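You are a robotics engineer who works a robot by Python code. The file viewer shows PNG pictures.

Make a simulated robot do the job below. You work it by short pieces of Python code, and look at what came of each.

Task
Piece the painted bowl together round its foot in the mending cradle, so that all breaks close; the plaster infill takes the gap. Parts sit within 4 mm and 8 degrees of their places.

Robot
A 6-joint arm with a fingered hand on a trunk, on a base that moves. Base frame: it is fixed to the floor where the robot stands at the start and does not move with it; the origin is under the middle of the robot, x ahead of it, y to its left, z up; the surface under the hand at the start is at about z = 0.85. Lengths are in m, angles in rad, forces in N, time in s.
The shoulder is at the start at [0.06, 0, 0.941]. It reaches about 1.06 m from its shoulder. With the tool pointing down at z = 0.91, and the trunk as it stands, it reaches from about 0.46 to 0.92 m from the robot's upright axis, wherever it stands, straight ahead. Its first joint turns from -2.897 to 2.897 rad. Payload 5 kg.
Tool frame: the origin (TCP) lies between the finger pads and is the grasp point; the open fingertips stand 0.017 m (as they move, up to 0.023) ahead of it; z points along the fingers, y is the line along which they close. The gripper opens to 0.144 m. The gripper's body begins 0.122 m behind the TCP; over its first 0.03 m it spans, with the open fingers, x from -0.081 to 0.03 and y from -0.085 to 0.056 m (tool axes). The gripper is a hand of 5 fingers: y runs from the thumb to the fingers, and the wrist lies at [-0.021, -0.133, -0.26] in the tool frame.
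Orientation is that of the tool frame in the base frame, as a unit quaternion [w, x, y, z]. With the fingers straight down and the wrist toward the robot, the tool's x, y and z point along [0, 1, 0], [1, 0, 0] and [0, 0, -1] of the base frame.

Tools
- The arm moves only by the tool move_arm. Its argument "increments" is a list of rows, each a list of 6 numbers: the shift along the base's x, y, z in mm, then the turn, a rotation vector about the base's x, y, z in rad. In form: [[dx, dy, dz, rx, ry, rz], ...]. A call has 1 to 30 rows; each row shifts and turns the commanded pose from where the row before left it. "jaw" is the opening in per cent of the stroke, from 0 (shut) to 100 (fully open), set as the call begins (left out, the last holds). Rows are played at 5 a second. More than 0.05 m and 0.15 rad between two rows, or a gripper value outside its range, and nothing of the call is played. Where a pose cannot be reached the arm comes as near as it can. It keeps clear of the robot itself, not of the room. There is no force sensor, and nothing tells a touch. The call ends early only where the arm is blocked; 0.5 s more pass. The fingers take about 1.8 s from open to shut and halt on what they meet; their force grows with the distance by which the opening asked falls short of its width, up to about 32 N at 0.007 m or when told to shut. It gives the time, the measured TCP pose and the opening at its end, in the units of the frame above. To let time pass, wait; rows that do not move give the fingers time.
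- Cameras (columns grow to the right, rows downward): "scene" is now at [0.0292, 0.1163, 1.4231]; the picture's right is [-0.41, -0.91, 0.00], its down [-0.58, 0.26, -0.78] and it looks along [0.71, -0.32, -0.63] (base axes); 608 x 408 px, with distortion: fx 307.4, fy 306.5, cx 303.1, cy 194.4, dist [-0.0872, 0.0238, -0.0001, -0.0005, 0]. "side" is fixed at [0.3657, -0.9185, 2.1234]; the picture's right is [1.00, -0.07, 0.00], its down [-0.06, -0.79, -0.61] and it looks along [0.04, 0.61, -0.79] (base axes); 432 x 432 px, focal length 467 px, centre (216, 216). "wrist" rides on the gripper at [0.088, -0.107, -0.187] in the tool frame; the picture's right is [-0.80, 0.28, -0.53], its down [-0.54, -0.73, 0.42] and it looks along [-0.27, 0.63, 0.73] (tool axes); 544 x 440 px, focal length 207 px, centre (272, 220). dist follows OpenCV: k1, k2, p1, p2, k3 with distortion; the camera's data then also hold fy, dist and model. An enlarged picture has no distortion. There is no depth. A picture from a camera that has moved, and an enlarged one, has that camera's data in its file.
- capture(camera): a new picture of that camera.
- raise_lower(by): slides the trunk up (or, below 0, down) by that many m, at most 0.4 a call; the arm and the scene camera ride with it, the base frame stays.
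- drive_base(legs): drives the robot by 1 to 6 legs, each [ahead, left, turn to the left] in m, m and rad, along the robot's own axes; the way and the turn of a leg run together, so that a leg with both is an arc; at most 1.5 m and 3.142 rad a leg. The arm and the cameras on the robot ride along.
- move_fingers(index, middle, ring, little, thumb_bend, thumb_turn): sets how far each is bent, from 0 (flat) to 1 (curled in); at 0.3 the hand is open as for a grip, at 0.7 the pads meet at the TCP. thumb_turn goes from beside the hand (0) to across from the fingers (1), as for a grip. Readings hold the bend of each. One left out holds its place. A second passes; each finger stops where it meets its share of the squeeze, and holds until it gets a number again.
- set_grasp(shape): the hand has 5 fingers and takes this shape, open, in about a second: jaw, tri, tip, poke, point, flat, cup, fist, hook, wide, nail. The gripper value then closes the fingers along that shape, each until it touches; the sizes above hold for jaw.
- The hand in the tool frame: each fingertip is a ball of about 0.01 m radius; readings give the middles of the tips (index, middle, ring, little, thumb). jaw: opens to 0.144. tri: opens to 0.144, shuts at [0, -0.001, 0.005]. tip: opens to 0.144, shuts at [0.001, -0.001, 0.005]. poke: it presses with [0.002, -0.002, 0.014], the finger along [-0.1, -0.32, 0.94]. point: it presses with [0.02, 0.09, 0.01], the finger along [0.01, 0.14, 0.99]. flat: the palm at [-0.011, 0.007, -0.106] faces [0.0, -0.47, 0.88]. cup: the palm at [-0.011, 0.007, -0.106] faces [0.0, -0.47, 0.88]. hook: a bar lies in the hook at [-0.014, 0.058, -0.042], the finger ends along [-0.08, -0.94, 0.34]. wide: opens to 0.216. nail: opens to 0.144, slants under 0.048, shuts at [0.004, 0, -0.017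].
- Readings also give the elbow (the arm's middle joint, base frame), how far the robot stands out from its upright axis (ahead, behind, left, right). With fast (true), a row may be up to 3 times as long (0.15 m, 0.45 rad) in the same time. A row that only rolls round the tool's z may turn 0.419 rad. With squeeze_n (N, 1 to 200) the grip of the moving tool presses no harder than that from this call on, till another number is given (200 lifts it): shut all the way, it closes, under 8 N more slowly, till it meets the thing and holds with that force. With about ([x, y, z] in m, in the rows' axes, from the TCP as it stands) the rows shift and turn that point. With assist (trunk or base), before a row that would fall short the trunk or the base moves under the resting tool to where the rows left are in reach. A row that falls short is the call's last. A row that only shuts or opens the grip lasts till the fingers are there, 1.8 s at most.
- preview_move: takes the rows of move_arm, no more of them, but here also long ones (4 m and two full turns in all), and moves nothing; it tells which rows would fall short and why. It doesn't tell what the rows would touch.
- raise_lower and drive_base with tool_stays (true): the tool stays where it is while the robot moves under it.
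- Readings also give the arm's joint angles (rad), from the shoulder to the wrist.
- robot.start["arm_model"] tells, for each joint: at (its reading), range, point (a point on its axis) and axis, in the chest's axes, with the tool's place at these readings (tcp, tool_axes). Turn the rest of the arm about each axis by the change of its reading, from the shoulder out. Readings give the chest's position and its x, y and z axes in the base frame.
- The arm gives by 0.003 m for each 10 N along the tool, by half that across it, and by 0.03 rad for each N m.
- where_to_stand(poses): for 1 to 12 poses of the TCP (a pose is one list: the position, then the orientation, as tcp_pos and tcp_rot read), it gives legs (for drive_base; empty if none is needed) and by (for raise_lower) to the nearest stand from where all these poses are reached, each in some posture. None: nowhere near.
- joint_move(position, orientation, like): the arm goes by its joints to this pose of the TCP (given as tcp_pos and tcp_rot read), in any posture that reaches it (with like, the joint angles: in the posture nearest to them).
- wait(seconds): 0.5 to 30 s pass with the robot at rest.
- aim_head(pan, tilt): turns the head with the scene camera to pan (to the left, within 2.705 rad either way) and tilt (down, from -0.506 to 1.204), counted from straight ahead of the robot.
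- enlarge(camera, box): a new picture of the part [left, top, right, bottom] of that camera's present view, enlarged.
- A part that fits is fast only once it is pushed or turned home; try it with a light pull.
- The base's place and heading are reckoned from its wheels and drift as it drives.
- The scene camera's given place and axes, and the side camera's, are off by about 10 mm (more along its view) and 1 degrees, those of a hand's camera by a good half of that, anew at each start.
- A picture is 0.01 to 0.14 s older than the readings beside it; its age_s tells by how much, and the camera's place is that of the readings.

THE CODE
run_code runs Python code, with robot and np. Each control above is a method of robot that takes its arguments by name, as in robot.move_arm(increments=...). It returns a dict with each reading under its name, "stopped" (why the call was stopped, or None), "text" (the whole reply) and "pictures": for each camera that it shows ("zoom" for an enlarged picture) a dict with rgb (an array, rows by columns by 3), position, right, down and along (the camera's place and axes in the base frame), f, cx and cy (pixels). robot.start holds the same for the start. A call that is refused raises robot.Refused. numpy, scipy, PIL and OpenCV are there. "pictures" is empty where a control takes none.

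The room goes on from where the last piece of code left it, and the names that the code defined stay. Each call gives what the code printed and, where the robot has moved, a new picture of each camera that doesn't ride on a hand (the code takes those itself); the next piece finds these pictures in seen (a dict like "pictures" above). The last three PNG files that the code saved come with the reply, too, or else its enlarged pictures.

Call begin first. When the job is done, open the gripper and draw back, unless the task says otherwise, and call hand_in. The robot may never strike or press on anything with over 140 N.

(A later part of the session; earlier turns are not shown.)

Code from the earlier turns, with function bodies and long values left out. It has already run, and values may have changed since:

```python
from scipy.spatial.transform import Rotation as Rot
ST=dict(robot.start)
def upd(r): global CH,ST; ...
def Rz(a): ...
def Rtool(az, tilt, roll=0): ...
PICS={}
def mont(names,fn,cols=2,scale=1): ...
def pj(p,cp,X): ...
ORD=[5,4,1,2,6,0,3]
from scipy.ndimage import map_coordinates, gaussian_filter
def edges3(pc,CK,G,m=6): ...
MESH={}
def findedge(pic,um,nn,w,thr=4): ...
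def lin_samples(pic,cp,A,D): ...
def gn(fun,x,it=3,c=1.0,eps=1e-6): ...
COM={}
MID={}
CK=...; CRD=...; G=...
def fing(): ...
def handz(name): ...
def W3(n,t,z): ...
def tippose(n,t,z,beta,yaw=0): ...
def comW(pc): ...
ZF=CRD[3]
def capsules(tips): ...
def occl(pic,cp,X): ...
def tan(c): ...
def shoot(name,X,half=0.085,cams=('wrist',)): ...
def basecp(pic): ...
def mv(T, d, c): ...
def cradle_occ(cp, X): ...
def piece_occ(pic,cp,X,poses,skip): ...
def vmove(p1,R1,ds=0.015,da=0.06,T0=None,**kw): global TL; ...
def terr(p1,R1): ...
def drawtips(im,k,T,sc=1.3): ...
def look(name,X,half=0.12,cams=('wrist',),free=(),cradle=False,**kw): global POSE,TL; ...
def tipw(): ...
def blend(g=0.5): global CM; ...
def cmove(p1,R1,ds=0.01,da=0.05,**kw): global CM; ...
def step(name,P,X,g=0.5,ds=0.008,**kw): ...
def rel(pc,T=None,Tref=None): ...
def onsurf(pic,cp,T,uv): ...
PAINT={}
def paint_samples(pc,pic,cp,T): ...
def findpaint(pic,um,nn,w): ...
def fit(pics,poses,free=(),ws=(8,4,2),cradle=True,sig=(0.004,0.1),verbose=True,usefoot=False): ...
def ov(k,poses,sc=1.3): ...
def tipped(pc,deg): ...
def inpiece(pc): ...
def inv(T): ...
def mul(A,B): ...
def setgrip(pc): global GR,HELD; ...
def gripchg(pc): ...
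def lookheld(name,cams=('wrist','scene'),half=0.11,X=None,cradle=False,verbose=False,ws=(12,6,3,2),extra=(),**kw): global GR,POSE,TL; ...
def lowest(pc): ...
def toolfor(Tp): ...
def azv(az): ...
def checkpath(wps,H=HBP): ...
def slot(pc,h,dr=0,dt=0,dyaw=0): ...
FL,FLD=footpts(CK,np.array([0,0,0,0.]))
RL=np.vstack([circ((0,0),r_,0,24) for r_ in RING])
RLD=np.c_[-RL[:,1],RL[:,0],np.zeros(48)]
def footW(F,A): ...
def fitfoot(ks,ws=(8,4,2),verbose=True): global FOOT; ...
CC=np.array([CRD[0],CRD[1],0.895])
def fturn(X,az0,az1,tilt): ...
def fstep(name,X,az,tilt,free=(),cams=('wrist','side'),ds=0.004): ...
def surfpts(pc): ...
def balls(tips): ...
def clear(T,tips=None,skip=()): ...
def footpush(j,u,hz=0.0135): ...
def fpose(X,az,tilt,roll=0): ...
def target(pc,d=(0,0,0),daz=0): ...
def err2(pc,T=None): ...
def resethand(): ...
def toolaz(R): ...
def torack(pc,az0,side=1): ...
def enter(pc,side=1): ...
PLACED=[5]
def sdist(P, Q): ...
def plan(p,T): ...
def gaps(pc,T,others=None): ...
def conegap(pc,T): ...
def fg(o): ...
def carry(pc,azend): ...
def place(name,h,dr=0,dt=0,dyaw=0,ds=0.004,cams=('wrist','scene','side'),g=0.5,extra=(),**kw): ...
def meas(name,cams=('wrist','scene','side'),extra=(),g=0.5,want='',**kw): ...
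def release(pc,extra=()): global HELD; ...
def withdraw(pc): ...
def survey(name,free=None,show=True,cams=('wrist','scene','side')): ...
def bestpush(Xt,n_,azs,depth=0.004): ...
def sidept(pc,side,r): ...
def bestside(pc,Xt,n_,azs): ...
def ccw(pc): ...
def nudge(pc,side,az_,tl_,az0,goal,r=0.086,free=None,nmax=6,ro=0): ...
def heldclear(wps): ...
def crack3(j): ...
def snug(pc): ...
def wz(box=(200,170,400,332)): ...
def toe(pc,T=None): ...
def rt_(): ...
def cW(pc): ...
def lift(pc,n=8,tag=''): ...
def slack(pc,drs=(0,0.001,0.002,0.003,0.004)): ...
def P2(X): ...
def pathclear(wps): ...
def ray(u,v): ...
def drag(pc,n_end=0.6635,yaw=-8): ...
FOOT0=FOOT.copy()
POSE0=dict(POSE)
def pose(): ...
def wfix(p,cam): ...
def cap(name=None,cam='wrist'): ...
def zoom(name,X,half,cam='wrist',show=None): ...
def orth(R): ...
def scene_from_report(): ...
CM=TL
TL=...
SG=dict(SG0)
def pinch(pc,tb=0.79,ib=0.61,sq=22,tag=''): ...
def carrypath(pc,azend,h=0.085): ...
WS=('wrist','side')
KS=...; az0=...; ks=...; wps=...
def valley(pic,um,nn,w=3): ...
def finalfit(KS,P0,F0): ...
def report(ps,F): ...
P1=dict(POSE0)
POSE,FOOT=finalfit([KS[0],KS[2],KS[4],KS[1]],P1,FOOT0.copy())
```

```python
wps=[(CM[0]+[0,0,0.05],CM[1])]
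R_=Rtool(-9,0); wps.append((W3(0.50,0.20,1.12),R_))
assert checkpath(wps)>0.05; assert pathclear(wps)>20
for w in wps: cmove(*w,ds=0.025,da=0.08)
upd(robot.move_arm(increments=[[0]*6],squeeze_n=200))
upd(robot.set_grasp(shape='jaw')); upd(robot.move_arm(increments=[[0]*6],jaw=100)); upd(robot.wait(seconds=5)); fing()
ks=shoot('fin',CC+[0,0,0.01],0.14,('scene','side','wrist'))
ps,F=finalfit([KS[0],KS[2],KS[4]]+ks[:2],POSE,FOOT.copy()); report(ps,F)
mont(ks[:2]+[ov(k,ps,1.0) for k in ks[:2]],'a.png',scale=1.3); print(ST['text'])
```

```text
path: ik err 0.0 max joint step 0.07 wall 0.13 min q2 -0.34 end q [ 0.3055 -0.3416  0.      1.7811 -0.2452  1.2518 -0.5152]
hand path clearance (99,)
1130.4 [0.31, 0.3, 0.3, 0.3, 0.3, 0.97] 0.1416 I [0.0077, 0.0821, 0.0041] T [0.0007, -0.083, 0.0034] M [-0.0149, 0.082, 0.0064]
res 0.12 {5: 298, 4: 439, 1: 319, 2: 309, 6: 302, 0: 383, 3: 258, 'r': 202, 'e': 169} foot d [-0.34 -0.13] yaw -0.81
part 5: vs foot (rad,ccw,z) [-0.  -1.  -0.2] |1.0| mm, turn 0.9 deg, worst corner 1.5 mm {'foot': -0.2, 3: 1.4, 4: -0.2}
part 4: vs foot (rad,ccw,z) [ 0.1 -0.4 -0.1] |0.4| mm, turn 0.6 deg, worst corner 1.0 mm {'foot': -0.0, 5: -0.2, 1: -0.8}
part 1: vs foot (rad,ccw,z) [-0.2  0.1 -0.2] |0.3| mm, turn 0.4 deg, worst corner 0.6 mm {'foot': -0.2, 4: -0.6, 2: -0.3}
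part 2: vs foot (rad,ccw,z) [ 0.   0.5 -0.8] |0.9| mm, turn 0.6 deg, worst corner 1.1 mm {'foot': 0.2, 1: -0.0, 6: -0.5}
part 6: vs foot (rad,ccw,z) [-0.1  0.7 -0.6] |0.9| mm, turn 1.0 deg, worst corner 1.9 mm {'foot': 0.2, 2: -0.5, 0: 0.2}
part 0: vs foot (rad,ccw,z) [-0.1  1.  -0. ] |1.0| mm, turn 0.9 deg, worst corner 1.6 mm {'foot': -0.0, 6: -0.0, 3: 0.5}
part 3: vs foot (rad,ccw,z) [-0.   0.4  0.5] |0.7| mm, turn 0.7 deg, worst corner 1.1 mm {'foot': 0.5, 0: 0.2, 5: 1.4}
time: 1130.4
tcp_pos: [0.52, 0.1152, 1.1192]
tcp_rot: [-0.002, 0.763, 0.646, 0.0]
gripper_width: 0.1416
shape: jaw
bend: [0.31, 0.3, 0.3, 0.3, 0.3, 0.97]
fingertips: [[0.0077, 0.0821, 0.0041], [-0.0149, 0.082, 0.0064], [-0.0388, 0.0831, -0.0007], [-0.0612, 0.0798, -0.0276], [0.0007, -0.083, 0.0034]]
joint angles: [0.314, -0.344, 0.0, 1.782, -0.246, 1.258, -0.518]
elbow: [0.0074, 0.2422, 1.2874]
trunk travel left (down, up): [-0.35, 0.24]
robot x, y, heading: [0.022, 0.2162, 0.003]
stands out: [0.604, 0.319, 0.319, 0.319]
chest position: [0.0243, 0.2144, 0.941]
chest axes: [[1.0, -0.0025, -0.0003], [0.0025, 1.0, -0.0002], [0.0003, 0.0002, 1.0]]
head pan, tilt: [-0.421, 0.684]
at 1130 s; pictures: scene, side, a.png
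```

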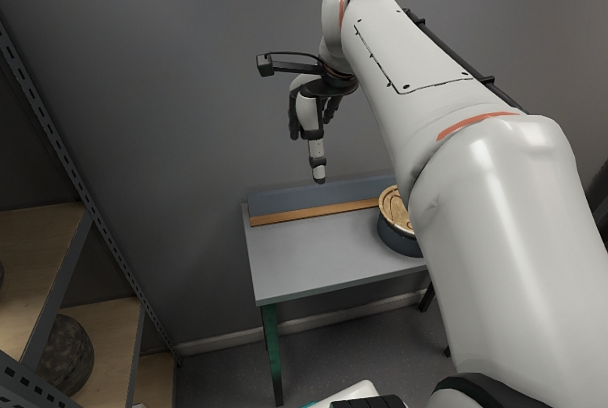

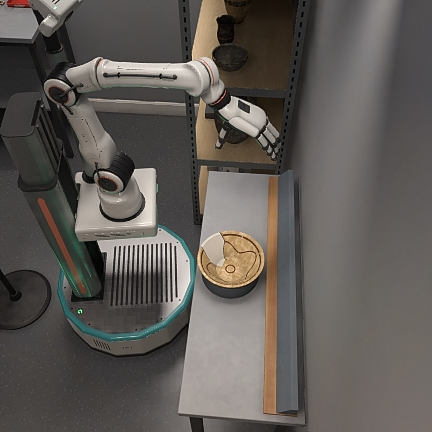

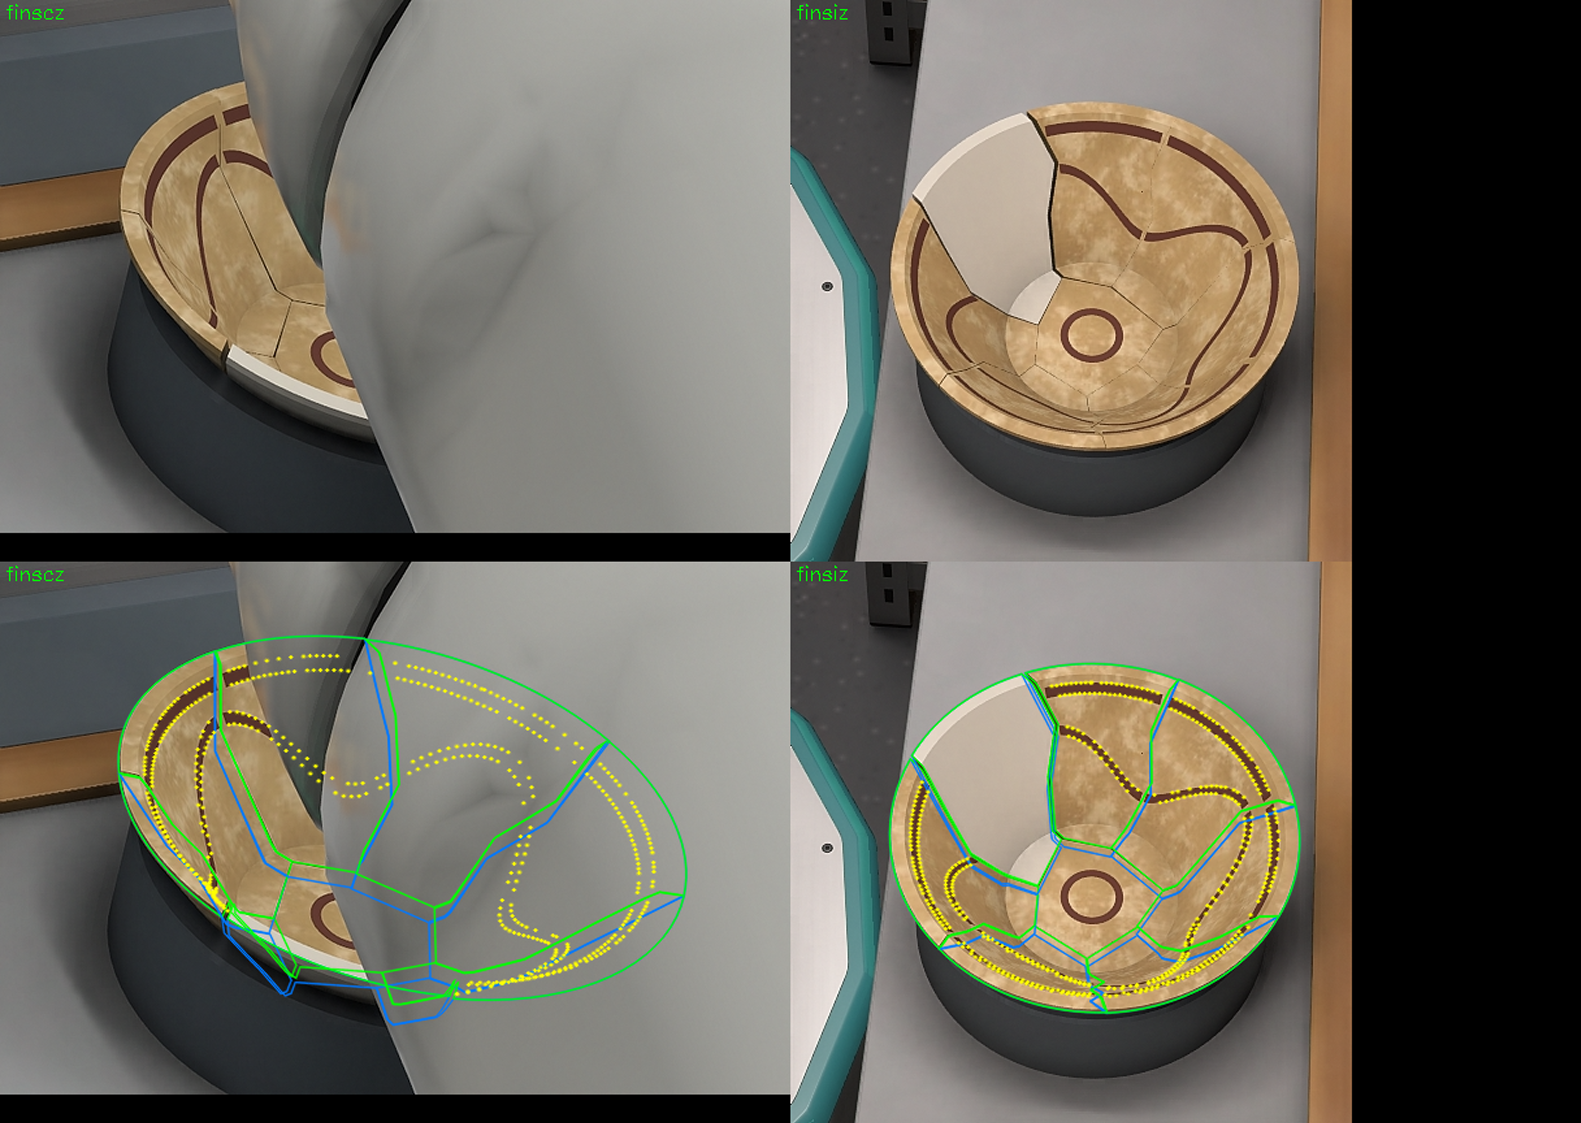

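Request:
hand_in()

```text
Handed in.
```

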